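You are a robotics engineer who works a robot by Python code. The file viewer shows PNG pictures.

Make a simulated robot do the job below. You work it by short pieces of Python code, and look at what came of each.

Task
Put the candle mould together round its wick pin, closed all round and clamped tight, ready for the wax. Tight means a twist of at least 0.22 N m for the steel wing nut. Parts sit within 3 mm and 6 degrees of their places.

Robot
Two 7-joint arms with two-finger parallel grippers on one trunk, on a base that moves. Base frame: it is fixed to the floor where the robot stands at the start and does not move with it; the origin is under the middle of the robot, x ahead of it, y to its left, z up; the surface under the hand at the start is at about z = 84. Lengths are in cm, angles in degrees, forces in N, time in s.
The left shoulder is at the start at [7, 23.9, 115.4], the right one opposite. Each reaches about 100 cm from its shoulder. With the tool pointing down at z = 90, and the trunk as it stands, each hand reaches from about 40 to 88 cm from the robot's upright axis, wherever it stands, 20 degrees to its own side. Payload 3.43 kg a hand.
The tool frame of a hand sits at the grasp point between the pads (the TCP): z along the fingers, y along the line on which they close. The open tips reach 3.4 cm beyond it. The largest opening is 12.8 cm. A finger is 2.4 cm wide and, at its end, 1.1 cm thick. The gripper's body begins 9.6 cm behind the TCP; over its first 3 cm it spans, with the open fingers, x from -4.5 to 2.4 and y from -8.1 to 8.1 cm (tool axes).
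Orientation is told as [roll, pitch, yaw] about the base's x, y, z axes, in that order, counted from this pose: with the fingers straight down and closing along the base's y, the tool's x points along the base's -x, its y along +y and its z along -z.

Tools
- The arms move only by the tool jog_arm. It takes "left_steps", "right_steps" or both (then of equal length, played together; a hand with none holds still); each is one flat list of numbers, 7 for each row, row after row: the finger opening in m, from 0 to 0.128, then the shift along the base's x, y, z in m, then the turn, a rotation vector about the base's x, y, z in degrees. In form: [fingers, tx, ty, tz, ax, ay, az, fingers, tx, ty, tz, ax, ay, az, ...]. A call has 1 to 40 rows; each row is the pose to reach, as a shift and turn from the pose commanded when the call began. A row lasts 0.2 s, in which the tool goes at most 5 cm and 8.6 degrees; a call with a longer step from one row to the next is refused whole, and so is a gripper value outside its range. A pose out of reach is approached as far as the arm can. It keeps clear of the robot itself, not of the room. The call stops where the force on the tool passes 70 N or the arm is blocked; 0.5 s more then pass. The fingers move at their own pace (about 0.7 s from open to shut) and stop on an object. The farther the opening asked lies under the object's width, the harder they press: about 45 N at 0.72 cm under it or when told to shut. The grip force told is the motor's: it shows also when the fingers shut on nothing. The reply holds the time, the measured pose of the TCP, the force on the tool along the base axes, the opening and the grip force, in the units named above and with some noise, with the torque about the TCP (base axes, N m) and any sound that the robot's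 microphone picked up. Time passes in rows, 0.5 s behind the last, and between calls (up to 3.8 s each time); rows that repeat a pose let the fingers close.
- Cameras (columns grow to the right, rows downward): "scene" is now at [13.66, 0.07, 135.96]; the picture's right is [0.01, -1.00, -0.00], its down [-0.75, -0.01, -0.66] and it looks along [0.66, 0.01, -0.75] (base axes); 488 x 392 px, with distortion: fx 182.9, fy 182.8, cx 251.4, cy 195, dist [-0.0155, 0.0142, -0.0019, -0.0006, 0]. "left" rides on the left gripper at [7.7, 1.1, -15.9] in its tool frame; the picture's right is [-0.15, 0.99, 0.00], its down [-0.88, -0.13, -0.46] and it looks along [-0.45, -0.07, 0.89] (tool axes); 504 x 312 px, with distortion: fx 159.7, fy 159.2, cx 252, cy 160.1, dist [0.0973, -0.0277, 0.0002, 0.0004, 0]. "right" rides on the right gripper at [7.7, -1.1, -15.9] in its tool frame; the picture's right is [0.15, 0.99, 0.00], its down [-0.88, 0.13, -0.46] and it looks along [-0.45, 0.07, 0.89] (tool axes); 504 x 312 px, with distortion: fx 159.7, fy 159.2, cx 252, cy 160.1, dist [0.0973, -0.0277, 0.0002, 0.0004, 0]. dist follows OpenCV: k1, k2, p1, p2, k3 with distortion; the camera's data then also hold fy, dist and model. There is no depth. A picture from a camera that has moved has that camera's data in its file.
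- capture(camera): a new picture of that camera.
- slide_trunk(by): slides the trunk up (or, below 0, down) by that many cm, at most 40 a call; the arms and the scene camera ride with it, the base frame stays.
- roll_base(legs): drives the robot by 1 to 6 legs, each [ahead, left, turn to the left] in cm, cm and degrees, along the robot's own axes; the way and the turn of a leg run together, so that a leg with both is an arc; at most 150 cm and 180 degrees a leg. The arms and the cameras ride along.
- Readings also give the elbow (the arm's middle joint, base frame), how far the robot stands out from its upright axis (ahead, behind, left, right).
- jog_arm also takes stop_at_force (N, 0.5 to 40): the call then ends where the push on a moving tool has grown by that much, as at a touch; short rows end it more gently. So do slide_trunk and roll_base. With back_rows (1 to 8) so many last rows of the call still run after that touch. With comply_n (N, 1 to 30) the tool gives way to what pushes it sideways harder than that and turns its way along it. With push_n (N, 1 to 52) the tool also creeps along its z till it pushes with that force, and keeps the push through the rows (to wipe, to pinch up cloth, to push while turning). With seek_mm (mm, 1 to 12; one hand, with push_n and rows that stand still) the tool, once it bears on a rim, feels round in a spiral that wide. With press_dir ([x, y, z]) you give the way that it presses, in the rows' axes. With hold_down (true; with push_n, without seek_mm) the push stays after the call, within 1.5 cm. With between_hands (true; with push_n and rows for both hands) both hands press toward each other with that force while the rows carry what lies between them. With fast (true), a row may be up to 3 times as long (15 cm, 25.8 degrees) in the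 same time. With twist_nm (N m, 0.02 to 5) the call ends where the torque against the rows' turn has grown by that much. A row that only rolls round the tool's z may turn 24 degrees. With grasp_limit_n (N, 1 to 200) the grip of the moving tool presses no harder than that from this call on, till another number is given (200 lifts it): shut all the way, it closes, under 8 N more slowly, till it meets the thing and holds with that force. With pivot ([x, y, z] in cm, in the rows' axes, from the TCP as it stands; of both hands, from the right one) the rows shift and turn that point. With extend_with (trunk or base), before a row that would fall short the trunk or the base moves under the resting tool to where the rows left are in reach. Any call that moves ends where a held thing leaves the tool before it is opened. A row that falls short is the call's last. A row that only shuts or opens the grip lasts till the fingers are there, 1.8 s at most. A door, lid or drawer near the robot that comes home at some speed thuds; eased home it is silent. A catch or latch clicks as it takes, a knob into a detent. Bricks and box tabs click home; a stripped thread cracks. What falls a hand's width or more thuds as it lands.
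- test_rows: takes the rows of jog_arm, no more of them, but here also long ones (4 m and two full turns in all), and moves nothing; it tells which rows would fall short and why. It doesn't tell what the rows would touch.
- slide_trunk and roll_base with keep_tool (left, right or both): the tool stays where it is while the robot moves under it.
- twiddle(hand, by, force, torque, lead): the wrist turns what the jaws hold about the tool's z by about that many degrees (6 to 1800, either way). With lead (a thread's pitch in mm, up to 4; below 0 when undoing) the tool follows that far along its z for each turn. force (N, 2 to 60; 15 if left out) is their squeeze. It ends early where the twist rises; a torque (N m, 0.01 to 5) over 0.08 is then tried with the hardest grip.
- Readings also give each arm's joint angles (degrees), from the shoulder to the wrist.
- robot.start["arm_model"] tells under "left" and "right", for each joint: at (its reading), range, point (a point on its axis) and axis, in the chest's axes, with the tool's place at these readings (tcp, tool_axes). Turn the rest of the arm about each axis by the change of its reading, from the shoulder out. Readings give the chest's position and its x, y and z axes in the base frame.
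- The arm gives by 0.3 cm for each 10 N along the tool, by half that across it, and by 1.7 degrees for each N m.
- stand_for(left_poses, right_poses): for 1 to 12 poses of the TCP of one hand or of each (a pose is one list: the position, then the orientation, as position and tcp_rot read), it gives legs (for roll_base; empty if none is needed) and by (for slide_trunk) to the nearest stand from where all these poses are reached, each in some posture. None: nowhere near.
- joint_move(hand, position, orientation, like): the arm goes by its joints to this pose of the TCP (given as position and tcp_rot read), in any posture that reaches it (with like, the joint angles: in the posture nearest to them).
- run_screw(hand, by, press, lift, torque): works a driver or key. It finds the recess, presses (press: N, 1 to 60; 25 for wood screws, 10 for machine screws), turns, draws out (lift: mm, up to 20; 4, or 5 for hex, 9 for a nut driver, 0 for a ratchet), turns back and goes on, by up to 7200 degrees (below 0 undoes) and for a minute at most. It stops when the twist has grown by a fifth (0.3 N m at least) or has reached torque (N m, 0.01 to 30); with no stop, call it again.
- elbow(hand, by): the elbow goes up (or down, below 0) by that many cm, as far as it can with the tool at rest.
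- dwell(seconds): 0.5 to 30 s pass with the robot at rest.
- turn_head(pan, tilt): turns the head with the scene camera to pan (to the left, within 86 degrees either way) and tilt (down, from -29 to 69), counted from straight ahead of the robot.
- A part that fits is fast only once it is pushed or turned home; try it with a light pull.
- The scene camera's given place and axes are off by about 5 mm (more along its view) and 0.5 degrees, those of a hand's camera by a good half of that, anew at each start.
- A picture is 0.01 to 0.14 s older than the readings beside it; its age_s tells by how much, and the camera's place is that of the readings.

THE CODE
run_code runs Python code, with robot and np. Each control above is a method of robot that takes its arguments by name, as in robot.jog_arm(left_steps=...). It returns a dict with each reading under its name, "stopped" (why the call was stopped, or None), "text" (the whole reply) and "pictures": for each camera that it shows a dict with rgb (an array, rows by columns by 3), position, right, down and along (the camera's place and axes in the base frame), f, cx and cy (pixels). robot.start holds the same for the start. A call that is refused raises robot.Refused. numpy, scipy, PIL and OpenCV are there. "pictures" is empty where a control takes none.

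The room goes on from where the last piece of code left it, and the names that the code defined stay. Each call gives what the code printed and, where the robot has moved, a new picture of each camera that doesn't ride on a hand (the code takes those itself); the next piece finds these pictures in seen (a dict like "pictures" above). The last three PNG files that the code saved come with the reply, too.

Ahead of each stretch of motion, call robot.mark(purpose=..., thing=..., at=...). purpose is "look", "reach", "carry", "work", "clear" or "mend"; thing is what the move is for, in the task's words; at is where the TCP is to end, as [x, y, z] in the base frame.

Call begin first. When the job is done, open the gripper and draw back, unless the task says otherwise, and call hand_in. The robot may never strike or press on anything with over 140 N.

Request:
begin()

```text
The code runs in /workdir/runs/start0.
time: 0.0
left_position: [61.3, 20.02, 110.07]
left_tcp_rot: [-0.1, 0.0, 0.0]
left_wrist_force: [0.3, -0.7, 0.3]
left_moment: [-0.03, -0.03, -0.01]
left_opening: 12.81
left_grasp_force: 0.1
left_joint angles: [95.1, 34.5, -68.4, 94.7, -83.5, 113.9, -117.6]
left_elbow: [44.04, 46.04, 119.78]
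right_position: [46.51, -23.72, 119.58]
right_tcp_rot: [0.1, 0.0, 0.0]
right_wrist_force: [-0.3, 0.0, 0.9]
right_moment: [-0.01, 0.0, 0.01]
right_opening: 12.79
right_grasp_force: 0.1
right_joint angles: [110.0, 45.3, -68.6, 113.7, -60.5, 115.1, -102.1]
right_elbow: [36.9, -52.29, 127.31]
trunk travel left (down, up): [-63.4, 30.6]
robot x, y, heading: [0.13, 0.1, -0.1]
stands out: [66.8, 29.9, 54.0, 60.2]
chest position: [0.46, -0.02, 115.41]
chest axes: [[1.0, 0.0, -0.0042], [0.0, 1.0, 0.0002], [0.0042, -0.0002, 1.0]]
head pan, tilt: [0.7, 48.3]
at 0 s; pictures: scene
```

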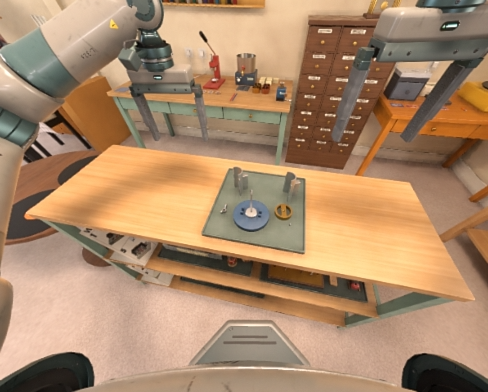

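```python
from PIL import Image
import cv2
print(robot.start.keys())
print(robot.start['arm_model'])
def save(p,name,box=None,s=1):
    im=Image.fromarray(p['rgb'])
    if box: im=im.crop(box)
    im=im.resize((int(im.width*s),int(im.height*s)),Image.BICUBIC)
    im.save(name)
r=robot.capture(camera='scene'); S0=r['pictures']['scene']
print({k:v for k,v in S0.items() if k!='rgb'})
save(S0,'s.png',(190,150,320,265),8)
r=robot.capture(camera='left'); L0=r['pictures']['left'];save(L0,'l.png',None,2.5)
print({k:v for k,v in L0.items() if k!='rgb'})
r=robot.capture(camera='right'); R0=r['pictures']['right'];save(R0,'r.png',None,2.5)
print({k:v for k,v in R0.items() if k!='rgb'})
print(r['text'])
```

```text
dict_keys(['stopped', 'text', 'time', 'left_position', 'left_tcp_rot', 'left_wrist_force', 'left_moment', 'left_opening', 'left_grasp_force', 'left_joint angles', 'left_elbow', 'right_position', 'right_tcp_rot', 'right_wrist_force', 'right_moment', 'right_opening', 'right_grasp_force', 'right_joint angles', 'right_elbow', 'trunk travel left (down, up)', 'robot x, y, heading', 'stands out', 'chest position', 'chest axes', 'head pan, tilt', 'pictures', 'arm_model'])
{'left': {'at': [95.08, 34.5, -68.38, 94.7, -83.47, 113.9, -117.62], 'range': [[-66.0, 170.0], [-23.0, 147.0], [-147.0, 147.0], [2.0, 144.0], [-164.0, 164.0], [-115.0, 115.0], [-172.0, 172.0]], 'point': [[6.52, 16.36, 0.06], [6.52, 23.97, 0.06], [17.06, 31.25, 1.04], [43.27, 45.74, 4.68], [50.61, 38.65, 9.44], [60.25, 20.11, 18.79], [60.29, 20.11, 13.29]], 'axis': [[0.0, -1.0, 0.0002], [-0.0927, 0.0002, 0.9957], [-0.8206, -0.5664, -0.0763], [0.294, -0.3039, -0.9062], [-0.4211, 0.8099, -0.4083], [0.8859, 0.4638, 0.0063], [-0.0072, 0.0001, 1.0]], 'slides': [False, False, False, False, False, False, False], 'tcp':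 [60.42, 20.11, -4.81], 'tool_axes': [[-1.0, -0.0002, -0.0072], [-0.0002, 1.0, -0.0001], [0.0072, -0.0001, -1.0]]}, 'right': {'at': [110.02, 45.28, -68.6, 113.68, -60.46, 115.1, -102.14], 'range': [[-66.0, 170.0], [-23.0, 147.0], [-147.0, 147.0], [2.0, 144.0], [-164.0, 164.0], [-115.0, 115.0], [-172.0, 172.0]], 'point': [[6.52, -16.3, 0.07], [6.52, -23.92, 0.07], [15.0, -33.05, 3.2], [36.41, -52.22, 12.38], [41.05, -43.94, 18.44], [45.34, -23.68, 28.17], [45.38, -23.68, 22.67]], 'axis': [[0.0, -1.0, 0.0002], [0.3463, -0.0002, -0.9381], [0.66, -0.7106, 0.2438], [-0.5657, -0.2565, 0.7837], [0.1876, 0.8855, 0.4252], [-0.9775, 0.2107, -0.0075], [0.0076, -0.0006, -1.0]], 'slides': [False, False, False, False, False, False, False], 'tcp': [45.52, -23.69, 4.57], 'tool_axes': [[-1.0, 0.0003, -0.0076], [0.0003, 1.0, -0.0006], [0.0076, -0.0006, -1.0]]}}
{'position': array([1.3660e+01, 7.0000e-02, 1.3596e+02]), 'right': array([ 1.160e-02, -9.999e-01, -3.000e-04]), 'down': array([-0.7489, -0.0085, -0.6626]), 'along': array([ 0.6626,  0.0079, -0.7489]), 'f': 182.9, 'cx': 251.4, 'cy': 195.0, 'fy': 182.8, 'dist': array([-0.0155,  0.0142, -0.0019, -0.0006,  0.    ]), 'model': 'radial', 'age_s': 0.049}
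{'position': array([ 53.66,  21.16, 125.72]), 'right': array([1.465e-01, 9.893e-01, 1.000e-04]), 'down': array([ 0.881 , -0.1305,  0.4547]), 'along': array([ 0.4498, -0.0666, -0.8907]), 'f': 159.7, 'cx': 252.0, 'cy': 160.1, 'fy': 159.2, 'dist': array([ 0.0973, -0.0277,  0.0002,  0.0004,  0.    ]), 'model': 'radial', 'age_s': 0.024}
{'position': array([ 38.79, -24.95, 135.4 ]), 'right': array([-1.451e-01,  9.895e-01,  6.000e-04]), 'down': array([0.8816, 0.129 , 0.454 ]), 'along': array([ 0.4491,  0.0664, -0.891 ]), 'f': 159.7, 'cx': 252.0, 'cy': 160.1, 'fy': 159.2, 'dist': array([ 0.0973, -0.0277,  0.0002,  0.0004,  0.    ]), 'model': 'radial', 'age_s': 0.04}
taken
at 0 s; pictures: s.png, l.png, r.png
```

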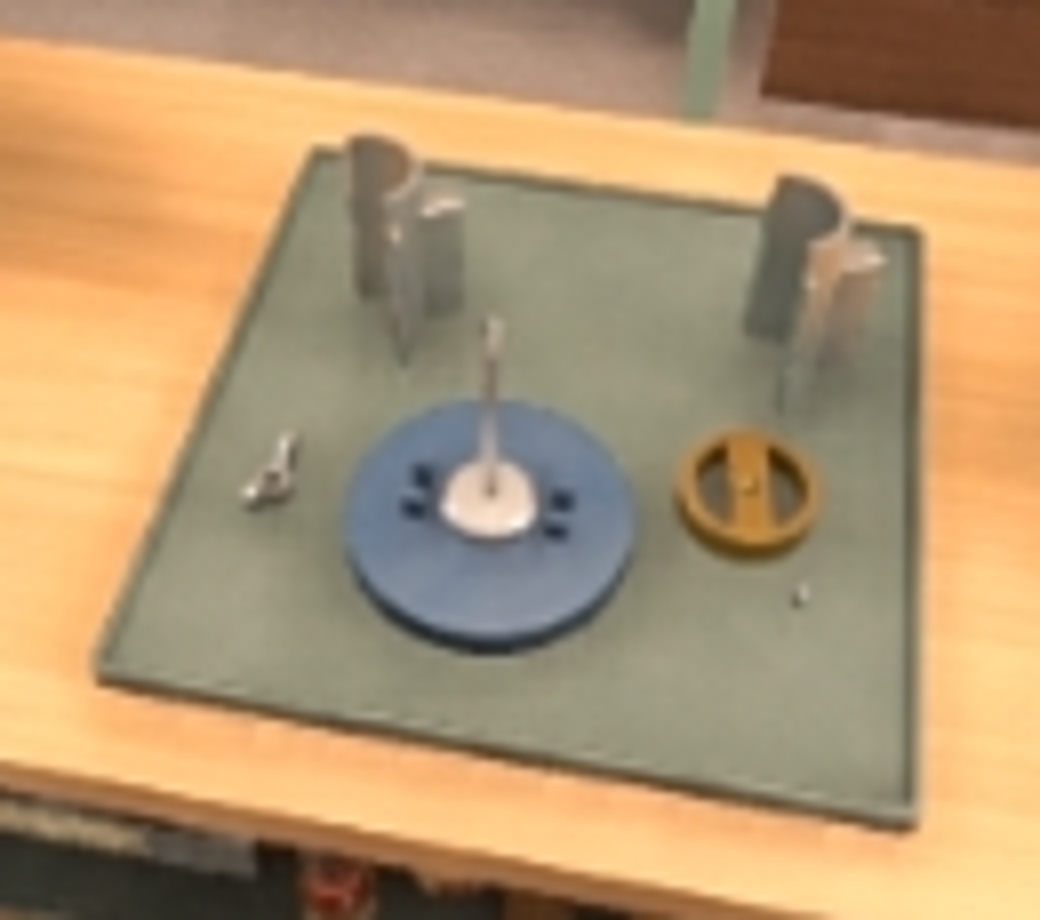

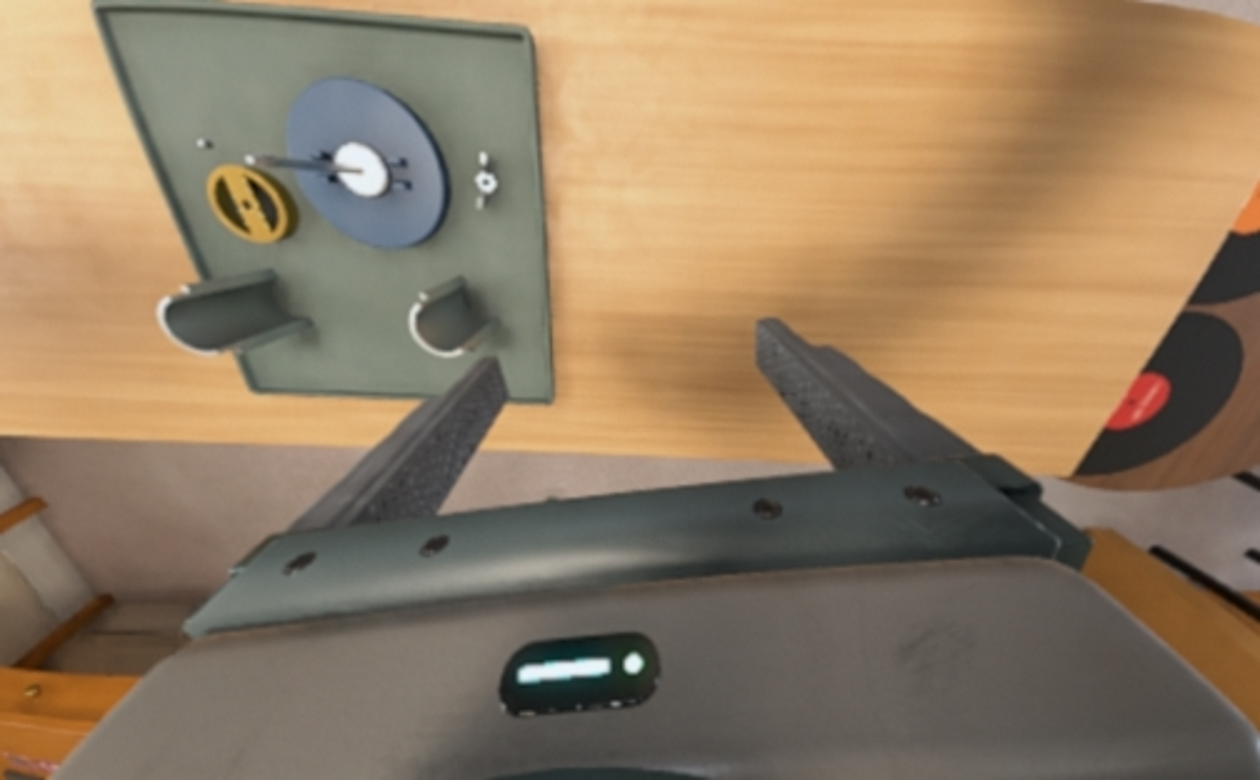

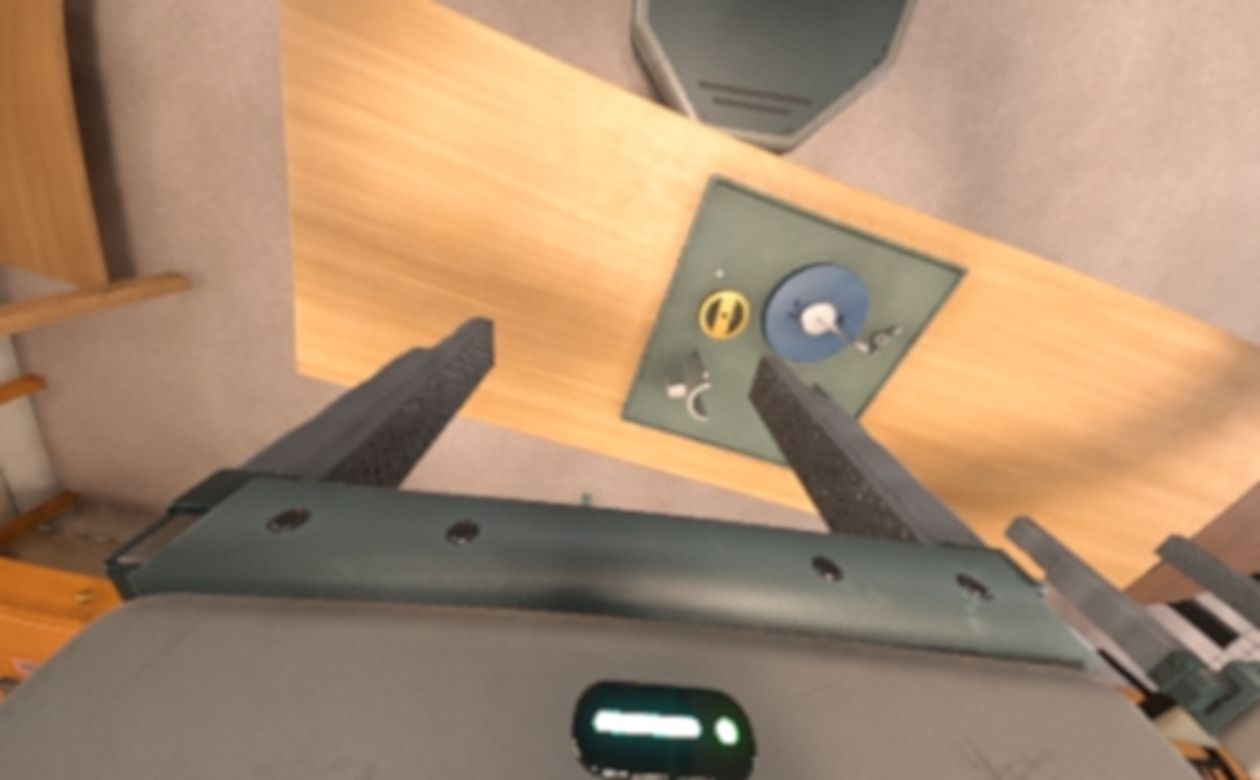

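```python
def cap(cam,n=6):
    ps=[robot.capture(camera=cam)['pictures'][cam] for i in range(n)]
    p=dict(ps[-1])
    p['rgb']=np.clip(np.mean([q['rgb'].astype(float) for q in ps],0)+.5,0,255).astype(np.uint8)
    for k in ['position','right','down','along']:
        p[k]=np.mean([q[k] for q in ps],0)
    return p
def save(p,name,box=None,s=1):
    im=Image.fromarray(p['rgb'])
    if box: im=im.crop(box)
    im=im.resize((int(im.width*s),int(im.height*s)),Image.LANCZOS)
    im.save(name)
S0=cap('scene');L0=cap('left');R0=cap('right')
save(S0,'s.png',(210,155,310,240),12)
save(L0,'l.png',(50,20,220,160),8)
save(R0,'r.png',(255,90,375,180),10)
```

```text
at 0 s; pictures: s.png, l.png, r.png
```

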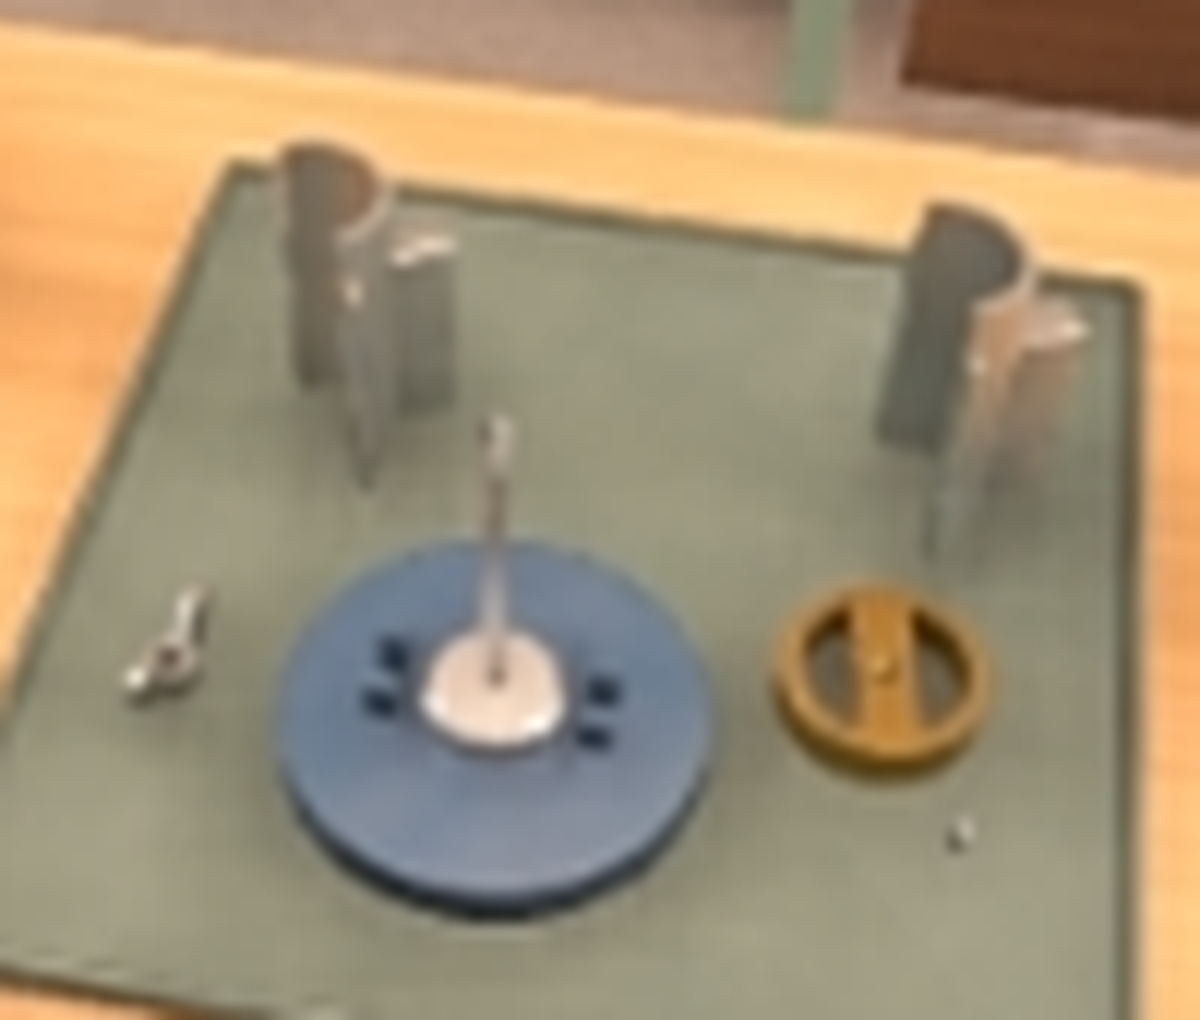

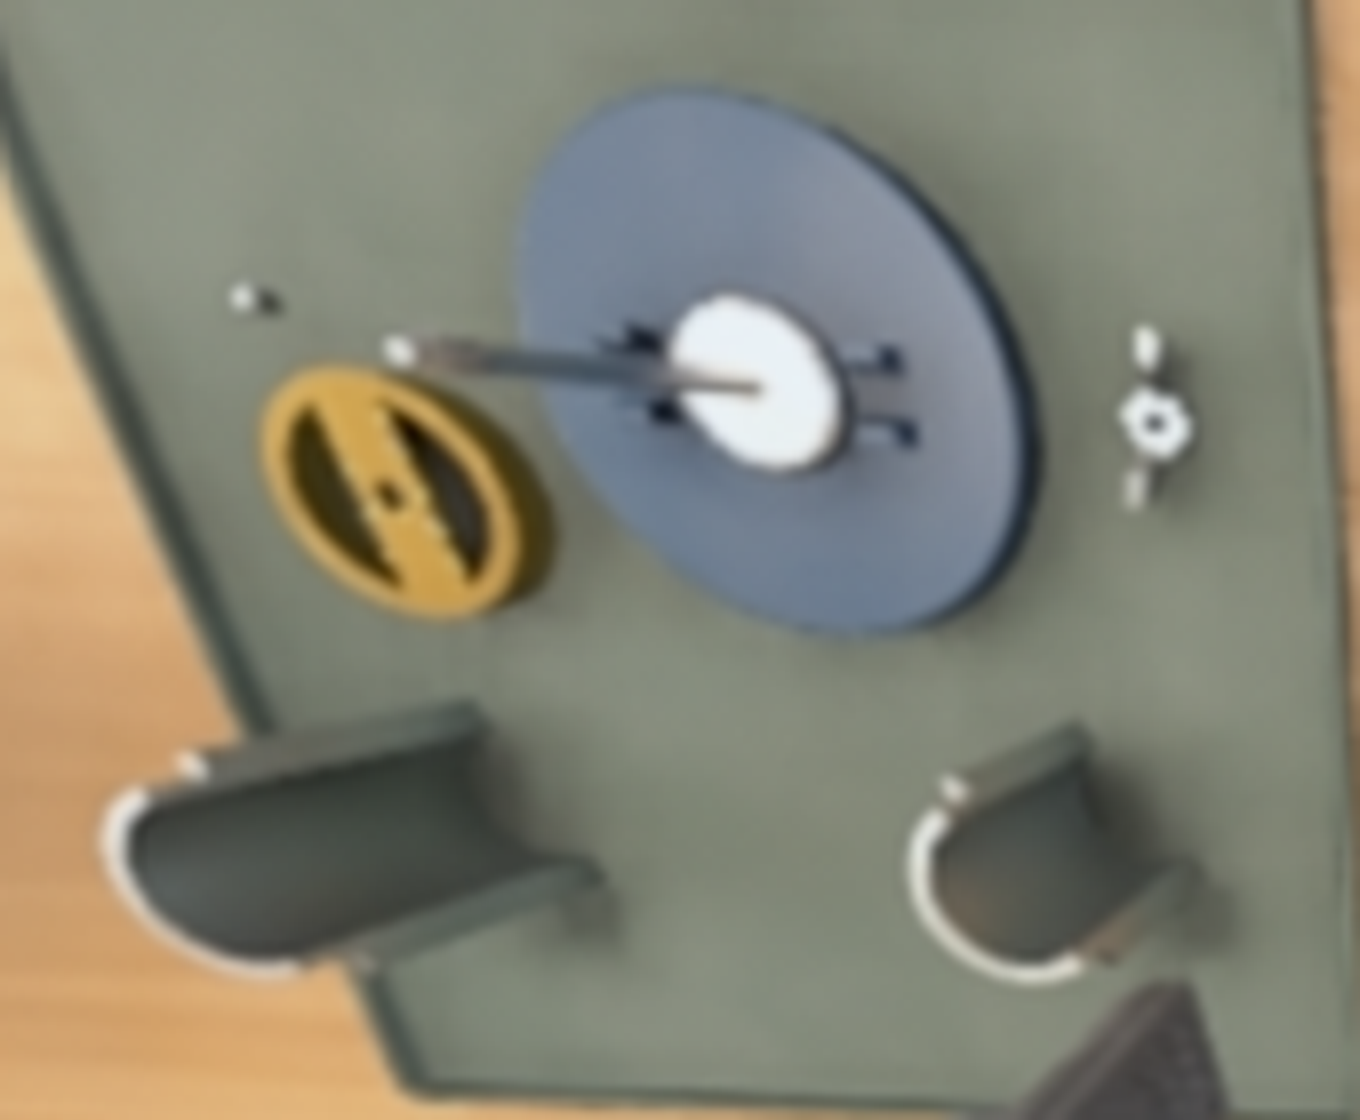

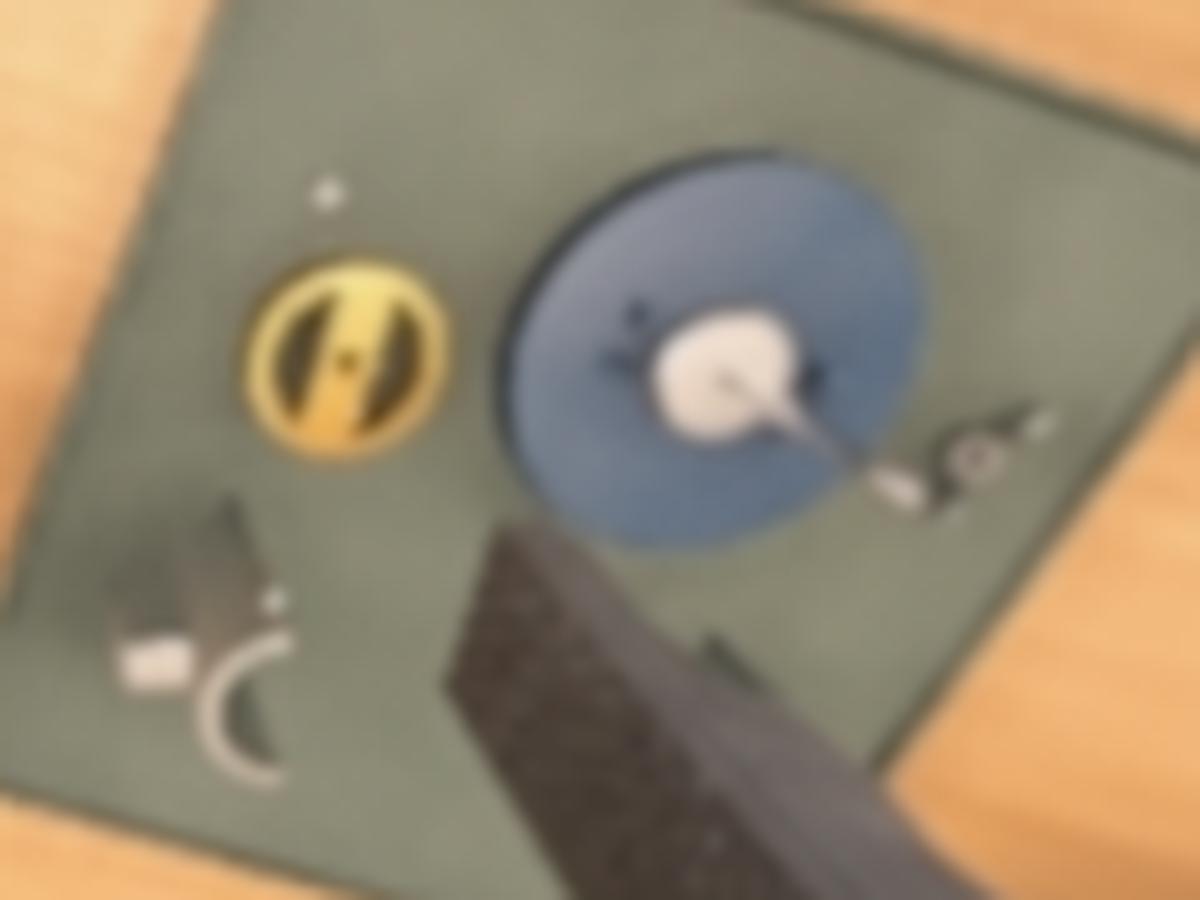

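```python
from scipy.spatial.transform import Rotation as Rot
from scipy.optimize import least_squares
np.set_printoptions(precision=2,suppress=True,linewidth=160)
def KD(p): return np.array([[p['f'],0,p['cx']],[0,p['fy'],p['cy']],[0,0,1.]]),np.array(p['dist'],float)
def RM(p): return np.array([p['right'],p['down'],p['along']])
def ray(p,uv):
    K,D=KD(p); n=cv2.undistortPointsIter(np.array(uv,float).reshape(-1,1,2),K,D,None,None,(3,50,1e-9)).reshape(-1,2)
    d=np.c_[n,np.ones(len(n))]@RM(p); d/=np.linalg.norm(d,axis=1)[:,None]
    return d[0] if np.ndim(uv)==1 else d
def proj(p,X):
    K,D=KD(p); X=np.array(X,float); c=(X.reshape(-1,3)-p['position'])@RM(p).T
    x=c[:,0]/c[:,2];y=c[:,1]/c[:,2];r2=x*x+y*y
    k=1+D[0]*r2+D[1]*r2*r2
    xd=x*k+2*D[2]*x*y+D[3]*(r2+2*x*x); yd=y*k+D[2]*(r2+2*y*y)+2*D[3]*x*y
    uv=np.c_[K[0,0]*xd+K[0,2],K[1,1]*yd+K[1,2]]
    return uv[0] if X.ndim==1 else uv
def onz(p,uv,z):
    d=ray(p,uv); t=(z-p['position'][2])/d[...,2]
    return p['position']+d*np.expand_dims(t,-1)
def tri(*obs):
    A=np.zeros((3,3));b=np.zeros(3)
    for p,uv in obs:
        d=ray(p,uv);M=np.eye(3)-np.outer(d,d);A+=M;b+=M@p['position']
    X=np.linalg.solve(A,b)
    return X,[np.round(proj(p,X)-uv,1) for p,uv in obs]
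def px(box,s,u,v): return np.array([box[0]+u/s-.5,box[1]+v/s-.5])
s=lambda u,v:(S0,px((210,155),12,u,v)); l=lambda u,v:(L0,px((50,20),8,u,v)); rr=lambda u,v:(R0,px((255,90),10,u,v))
print('pin foot',tri(s(497,682),l(762,388),rr(722,375)))
print('pin top',tri(s(495,420),l(398,350),rr(910,495)))
print('cap hole',tri(s(884,664),l(390,494),rr(347,361)))
print('nut',tri(s(172,658),l(1155,423),rr(977,457)))
print('peg top',tri(s(963,826),l(243,297),rr(328,193)))
print('wing near',tri(s(135,682),l(1147,345),rr(1040,422)))
print('wing far',tri(s(194,600),l(1136,490)))
print('R shell near flange top',tri(s(980,360),l(193,765),rr(274,601)))
print('R shell near rim end',tri(s(978,308),l(145,797),rr(290,640)))
print('R shell far rim end',tri(s(930,203),l(300,968),rr(280,778)))
print('R handle',tri(s(1055,325),rr(157,665)))
print('L shell near flange top',tri(s(350,292),l(953,790)))
print('L shell near rim end',tri(s(340,238),l(940,817)))
print('L shell far rim end',tri(s(283,148),l(1080,963)))
print('lugs',tri(s(395,655),l(905,432)),tri(s(380,702),l(890,358)),tri(s(603,692),l(663,412)),tri(s(593,737),l(642,337)))
def ortho(p,z,xr,yr,ppc=30,name=None,grid=1):
    xs=np.arange(xr[1],xr[0],-1/ppc); ys=np.arange(yr[1],yr[0],-1/ppc)
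    X,Y=np.meshgrid(xs,ys,indexing='ij')
    uv=proj(p,np.c_[X.ravel(),Y.ravel(),np.full(X.size,z)]).reshape(X.shape+(2,)).astype(np.float32)
    im=cv2.remap(p['rgb'],uv[...,0],uv[...,1],cv2.INTER_CUBIC)
    if grid:
        ov=im.copy()
        for x in np.arange(np.ceil(xr[0]),xr[1]+.01,grid):
            r_=int(round((xr[1]-x)*ppc)); cv2.line(ov,(0,r_),(im.shape[1],r_),(255,0,0),1)
        for y in np.arange(np.ceil(yr[0]),yr[1]+.01,grid):
            c_=int(round((yr[1]-y)*ppc)); cv2.line(ov,(c_,0),(c_,im.shape[0]),(255,0,0),1)
        im=cv2.addWeighted(im,.8,ov,.2,0)
        for x in np.arange(np.ceil(xr[0]),xr[1]+.01,grid):
            cv2.putText(im,'%g'%x,(0,int(round((xr[1]-x)*ppc))+4),0,.4,(255,255,0))
        for y in np.arange(np.ceil(yr[0]),yr[1]+.01,grid):
            cv2.putText(im,'%g'%y,(int(round((yr[1]-y)*ppc))-8,12),0,.4,(255,255,0))
    if name: Image.fromarray(im).save(name)
    return im
ortho(L0,86,(38,76),(-20,16),28,'l.png',2);ortho(S0,86,(38,76),(-20,16),28,'s.png',2);ortho(R0,86,(38,76),(-20,16),28,'r.png',2)
```

```text
pin foot (array([49.29,  0.03, 86.88]), [array([1.9, 1.3]), array([ 0.7, -0.3]), array([1.6, 1.8])])
pin top (array([49.23,  0.06, 97.65]), [array([2.2, 1.1]), array([ 1.8, -0.4]), array([2.1, 1.8])])
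cap hole (array([ 50.51, -10.94,  86.16]), [array([2.2, 1.4]), array([0.8, 0.4]), array([1.9, 1.7])])
nut (array([51.02,  9.25, 85.69]), [array([2., 1.]), array([ 1.1, -0.9]), array([1.5, 1.6])])
peg top (array([ 45.84, -12.65,  85.23]), [array([2.1, 1.3]), array([0.7, 0.3]), array([1.7, 1.6])])
wing near (array([49.46,  9.94, 86.67]), [array([2.2, 1. ]), array([ 1.3, -0.9]), array([1.7, 1.5])])
wing far (array([52.42,  8.91, 87.52]), [array([ 1. , -0.7]), array([ 1.4, -1.4])])
R shell near flange top (array([ 55.92, -13.15,  92.95]), [array([1.9, 1.2]), array([1. , 0.6]), array([1.9, 1.4])])
R shell near rim end (array([ 56.34, -12.88,  94.58]), [array([1.9, 1.1]), array([1.2, 0.6]), array([1.9, 1.3])])
R shell far rim end (array([ 60.67, -12.11,  94.54]), [array([1.9, 1. ]), array([1.2, 0.9]), array([1.9, 0.9])])
R handle (array([ 59.45, -15.88,  90.88]), [array([1.1, 1.1]), array([1. , 1.4])])
L shell near flange top (array([58.2 ,  4.61, 94.03]), [array([ 0.7, -0.7]), array([ 1.2, -1.2])])
L shell near rim end (array([58.54,  4.88, 95.65]), [array([ 0.5, -0.5]), array([ 0.9, -0.9])])
L shell far rim end (array([62.35,  6.73, 95.63]), [array([ 0.5, -0.5]), array([ 0.9, -0.9])])
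lugs (array([50.58,  3.34, 87.29]), [array([ 0.5, -0.4]), array([ 0.7, -0.7])]) (array([49.02,  3.66, 87.25]), [array([ 0.6, -0.4]), array([ 0.8, -0.8])]) (array([49.48, -2.41, 87.18]), [array([ 0.5, -0.4]), array([ 0.8, -0.7])]) (array([47.94, -2.1 , 87.2 ]), [array([ 0.5, -0.4]), array([ 0.7, -0.7])])
at 0 s; pictures: l.png, s.png, r.png
```

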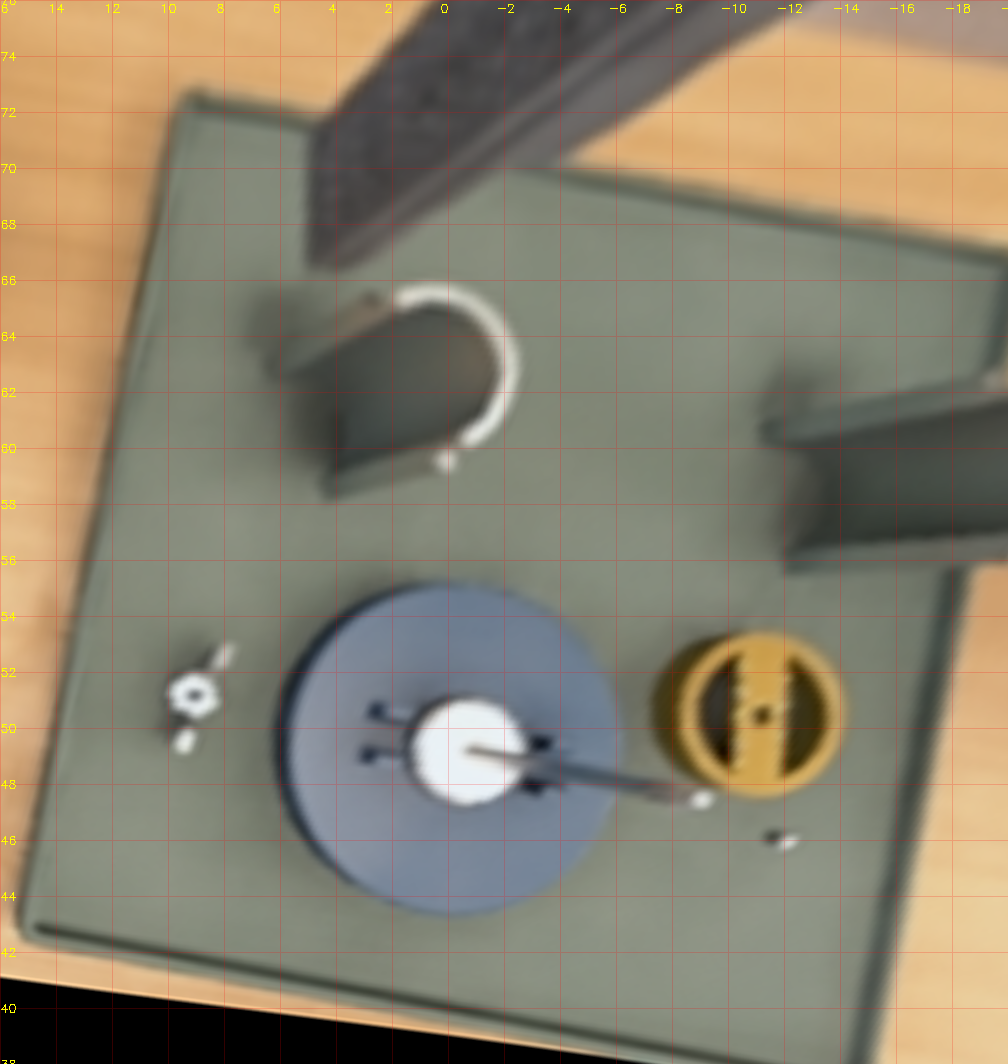

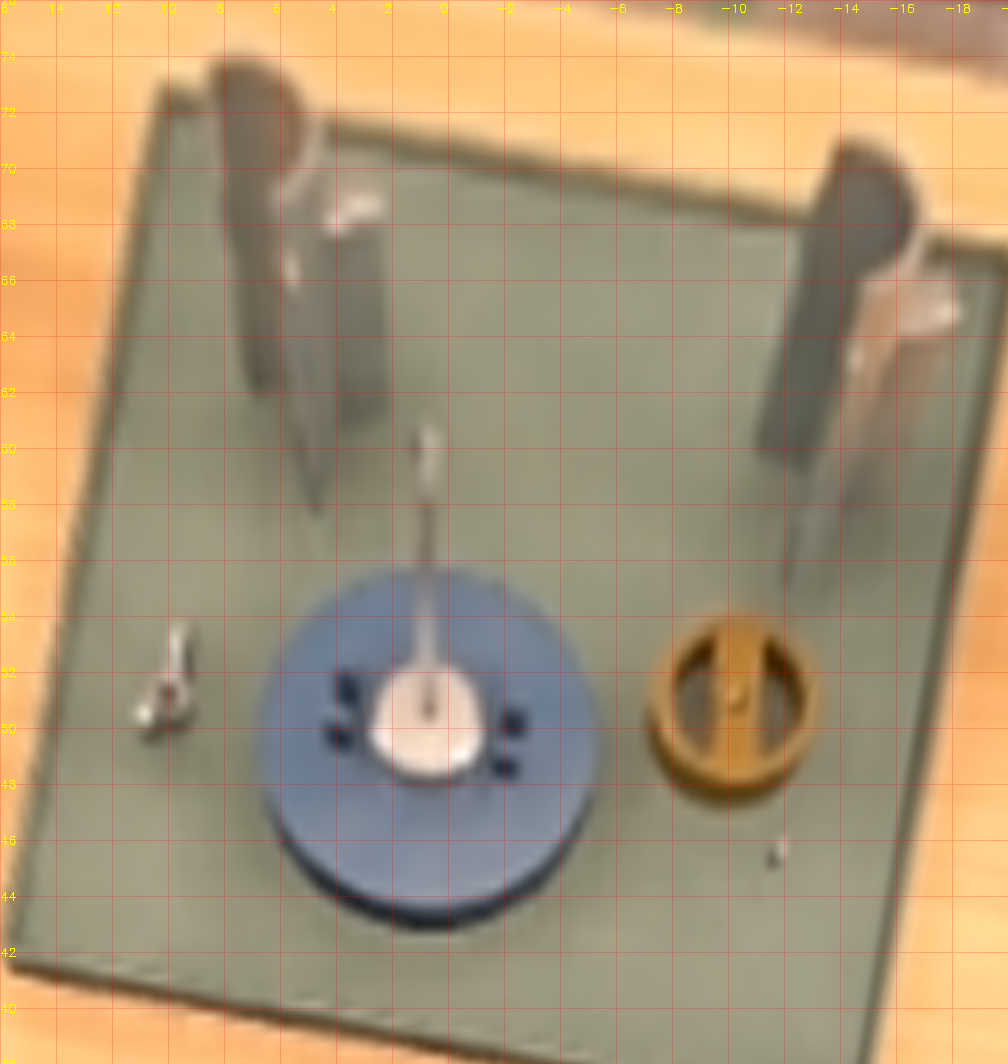

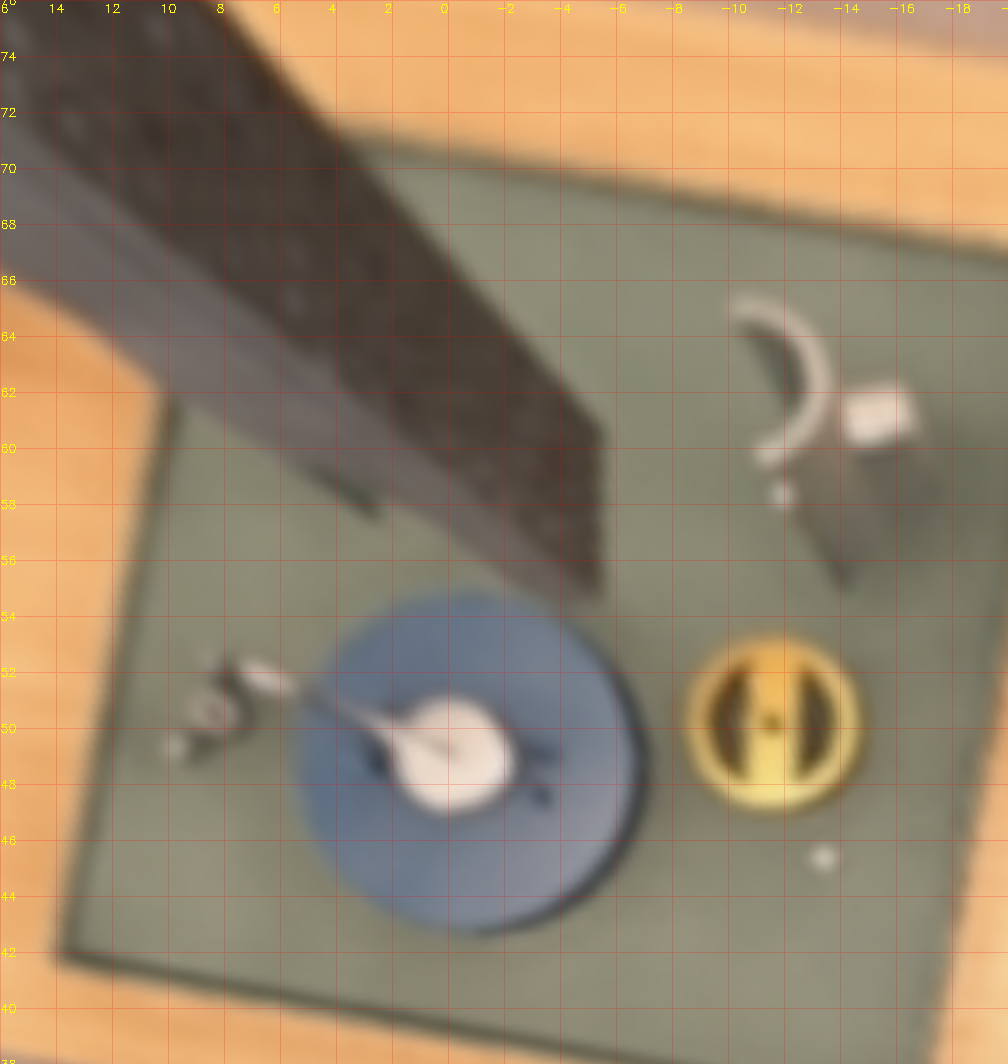

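```python
R00=np.diag([-1.,1,-1])
ST=dict(robot.start)
def upd(r):
    for k,v in r.items():
        if k not in('pictures',): ST[k]=v
    return r
def E(rpy): return Rot.from_euler('xyz',rpy,degrees=True)
def pose(h): return np.array(ST[h+'_position'],float),np.array(ST[h+'_tcp_rot'],float)
def path_rows(p0,rpy0,wps,op0,vmax=3.5,wmax=7.5,n=None,blend=True):
    # wps: list of (pos,rpy,opening cm); rpy interpolated (unwrapped by the caller)
    P=np.array([np.r_[p0,rpy0,op0]]+[np.r_[w[0],w[1],w[2]] for w in wps],float)
    d=np.array([max(np.linalg.norm(b[:3]-a[:3])/vmax,np.linalg.norm(b[3:6]-a[3:6])/wmax,1e-3) for a,b in zip(P[:-1],P[1:])])
    T=np.r_[0,np.cumsum(d)]
    N=n or max(2,int(np.ceil(T[-1]+2)))
    v=np.minimum(np.minimum(np.arange(1,N+1),np.arange(N,0,-1)),3).astype(float); u=np.cumsum(v)/v.sum()*T[-1]
    Q=np.array([np.interp(u,T,P[:,j]) for j in range(7)]).T
    if blend and len(wps)>1 and N>4:
        Q2=Q.copy(); Q2[1:-1]=.25*Q[:-2]+.5*Q[1:-1]+.25*Q[2:]; Q=Q2
    rows=[]
    for q in Q:
        rv=(E(q[3:6])*E(rpy0).inv()).as_rotvec(degrees=True)
        rows.append(np.r_[np.clip(q[6]/100,0,.128),(q[:3]-p0)/100,rv])
    return np.array(rows)
def flat(a): return [float(x) for x in np.ravel(a)]
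def brief(r,hs=('left','right')):
    print('t',r.get('time'),'stopped:',r.get('stopped'))
    for h in hs:
        if h+'_position' in r: print(h,r[h+'_position'],r[h+'_tcp_rot'],'F',r[h+'_wrist_force'],'M',r[h+'_moment'],'op',r[h+'_opening'],'g',r[h+'_grasp_force'],'q',r[h+'_joint angles'])
    for ln in r['text'].split('\n'):
        if not ln.startswith(('left_','right_','time','trunk','robot x','stands','chest','head')): print('  >',ln)
p,o=pose('left')
rows=path_rows(p,o,[([62.1,2.2,101],[0,0,-64],5),([62.1,2.2,90.5],[0,0,-64],5),([62.1,2.2,94],[0,0,-64],5),([53.1,-.7,94],[0,0,-11],5)],12.8)
print(len(rows),robot.test_rows(left_steps=flat(rows))['text'])
p,o=pose('right')
rows=path_rows(p,o,[([59.2,-16.3,101],[0,0,-80],5),([59.2,-16.3,90.5],[0,0,-80],5),([59.2,-16.3,95],[0,0,-80],5),([45.4,.7,94],[0,0,-179],5)],12.8,wmax=8,vmax=4.5)
print(len(rows),robot.test_rows(right_steps=flat(rows))['text'])
```

```text
22 every row is in reach
28 every row is in reach
at 0 s; pictures: scene
```

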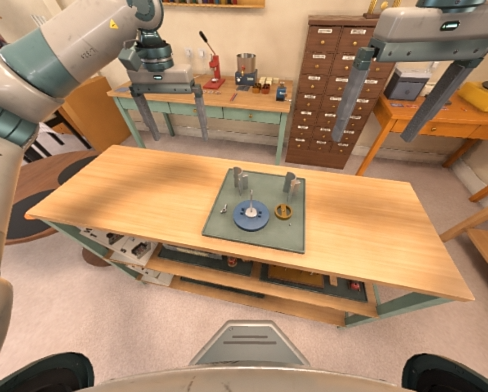

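```python
OP={'left':12.8,'right':12.8}
def near(a,ref): return (a-ref+180)%360-180+ref
def mk(h,wps,**k):
    p,o=pose(h); o=o.copy(); o[2]=near(o[2],wps[0][1][2])
    return path_rows(p,o,wps,OP[h],**k)
def go(h,wps,vmax=3.5,wmax=7.5,n=None,**kw):
    rows=mk(h,wps,vmax=vmax,wmax=wmax,n=n)
    r=upd(robot.jog_arm(**{h+'_steps':flat(rows)},**kw)); OP[h]=wps[-1][2]
    brief(r,(h,)); return r
def hcap(h,n=5):
    p=cap(h,n)
    if h!='scene': p['tcp'],p['rpy']=pose(h)
    return p
robot.mark(purpose='reach',thing='first half of the mould',at=[62.1,2.2,90.5])
r=go('left',[([62.1,2.2,101],[0,0,-64],4.5)])
L1=hcap('left');save(L1,'l.png',None,3)
print({k:v for k,v in L1.items() if k!='rgb'})
print(r['pictures'].keys(), r['chest position'])
```

```text
t 3.5 stopped: None
left [61.95, 2.18, 101.2] [0.1, 0.3, -63.6] F [0.7, 0.6, 1.1] M [0.03, 0.0, 0.0] op 4.49 g 0.1 q [95.4, 16.5, -83.0, 89.0, -85.2, 98.8, -170.6]
  > left joints allow a turn about the tool's z of: [0.0, -360.0]
{'position': array([ 59.53,   9.45, 116.95]), 'right': array([ 0.95,  0.31, -0.  ]), 'down': array([ 0.27, -0.85,  0.45]), 'along': array([ 0.14, -0.43, -0.89]), 'f': 159.7, 'cx': 252.0, 'cy': 160.1, 'fy': 159.2, 'dist': array([ 0.1 , -0.03,  0.  ,  0.  ,  0.  ]), 'model': 'radial', 'age_s': 0.047, 'tcp': array([ 61.95,   2.18, 101.2 ]), 'rpy': array([  0.1,   0.3, -63.6])}
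dict_keys([]) [0.46, -0.05, 115.31]
at 3 s; pictures: scene, l.png
```

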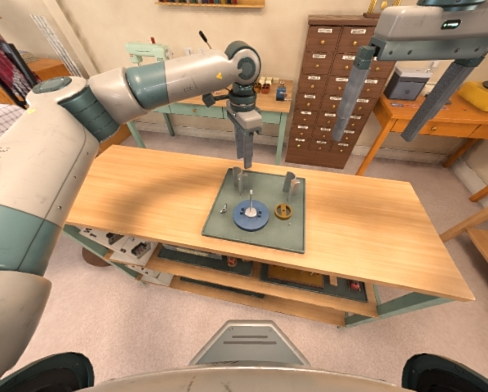

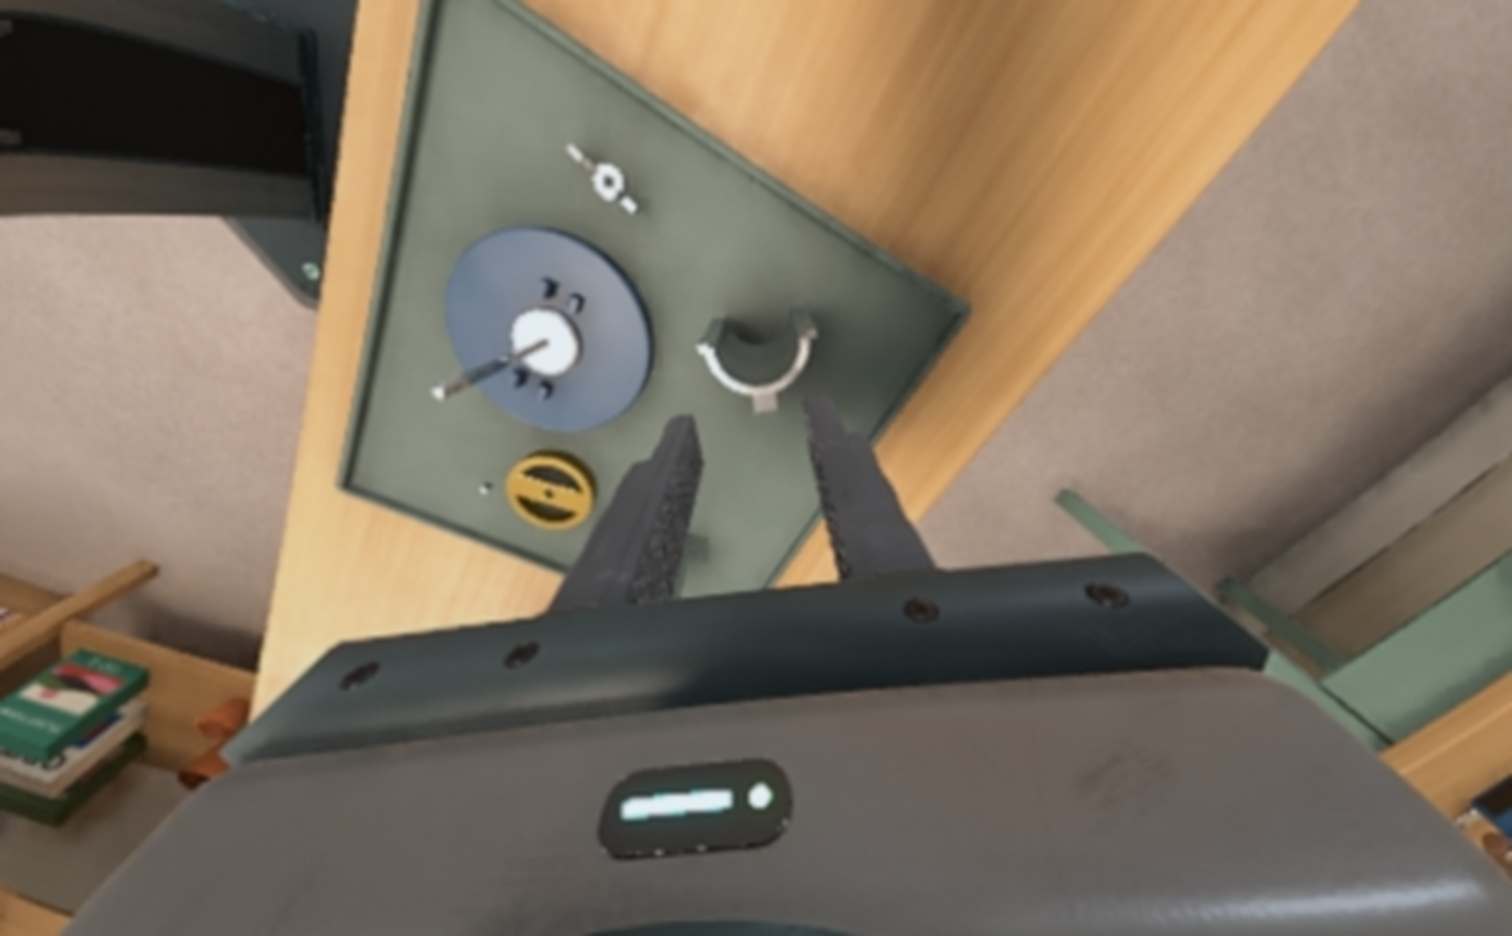

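```python
save(L1,'a.png',(135,40,225,180),9)
save(L1,'b.png',(215,95,290,160),16)
S1=hcap('scene');R1=hcap('right')
save(R1,'c.png',(230,90,400,230),8)
print(r['text'])
```

```text
time: 3.5
left_position: [61.95, 2.18, 101.2]
left_tcp_rot: [0.1, 0.3, -63.6]
left_wrist_force: [0.7, 0.6, 1.1]
left_moment: [0.03, 0.0, 0.0]
left_opening: 4.49
left_grasp_force: 0.1
left_joint angles: [95.4, 16.5, -83.0, 89.0, -85.2, 98.8, -170.6]
left_elbow: [48.97, 33.17, 119.46]
right_position: [46.52, -23.87, 119.56]
right_tcp_rot: [0.2, 0.1, 0.0]
right_wrist_force: [-0.7, -0.2, 1.1]
right_moment: [0.0, 0.03, -0.03]
right_opening: 12.79
right_grasp_force: 0.1
right_joint angles: [110.1, 45.3, -68.6, 113.5, -60.4, 115.2, -102.2]
right_elbow: [36.9, -52.29, 127.31]
left joints allow a turn about the tool's z of: [0.0, -360.0]
trunk travel left (down, up): [-63.4, 30.6]
robot x, y, heading: [0.13, 0.1, -0.1]
stands out: [68.9, 29.9, 40.0, 60.3]
chest position: [0.46, -0.05, 115.31]
chest axes: [[1.0, 0.0, -0.0043], [0.0, 1.0, 0.0009], [0.0043, -0.0009, 1.0]]
head pan, tilt: [0.7, 48.3]
at 3 s; pictures: a.png, b.png, c.png
```

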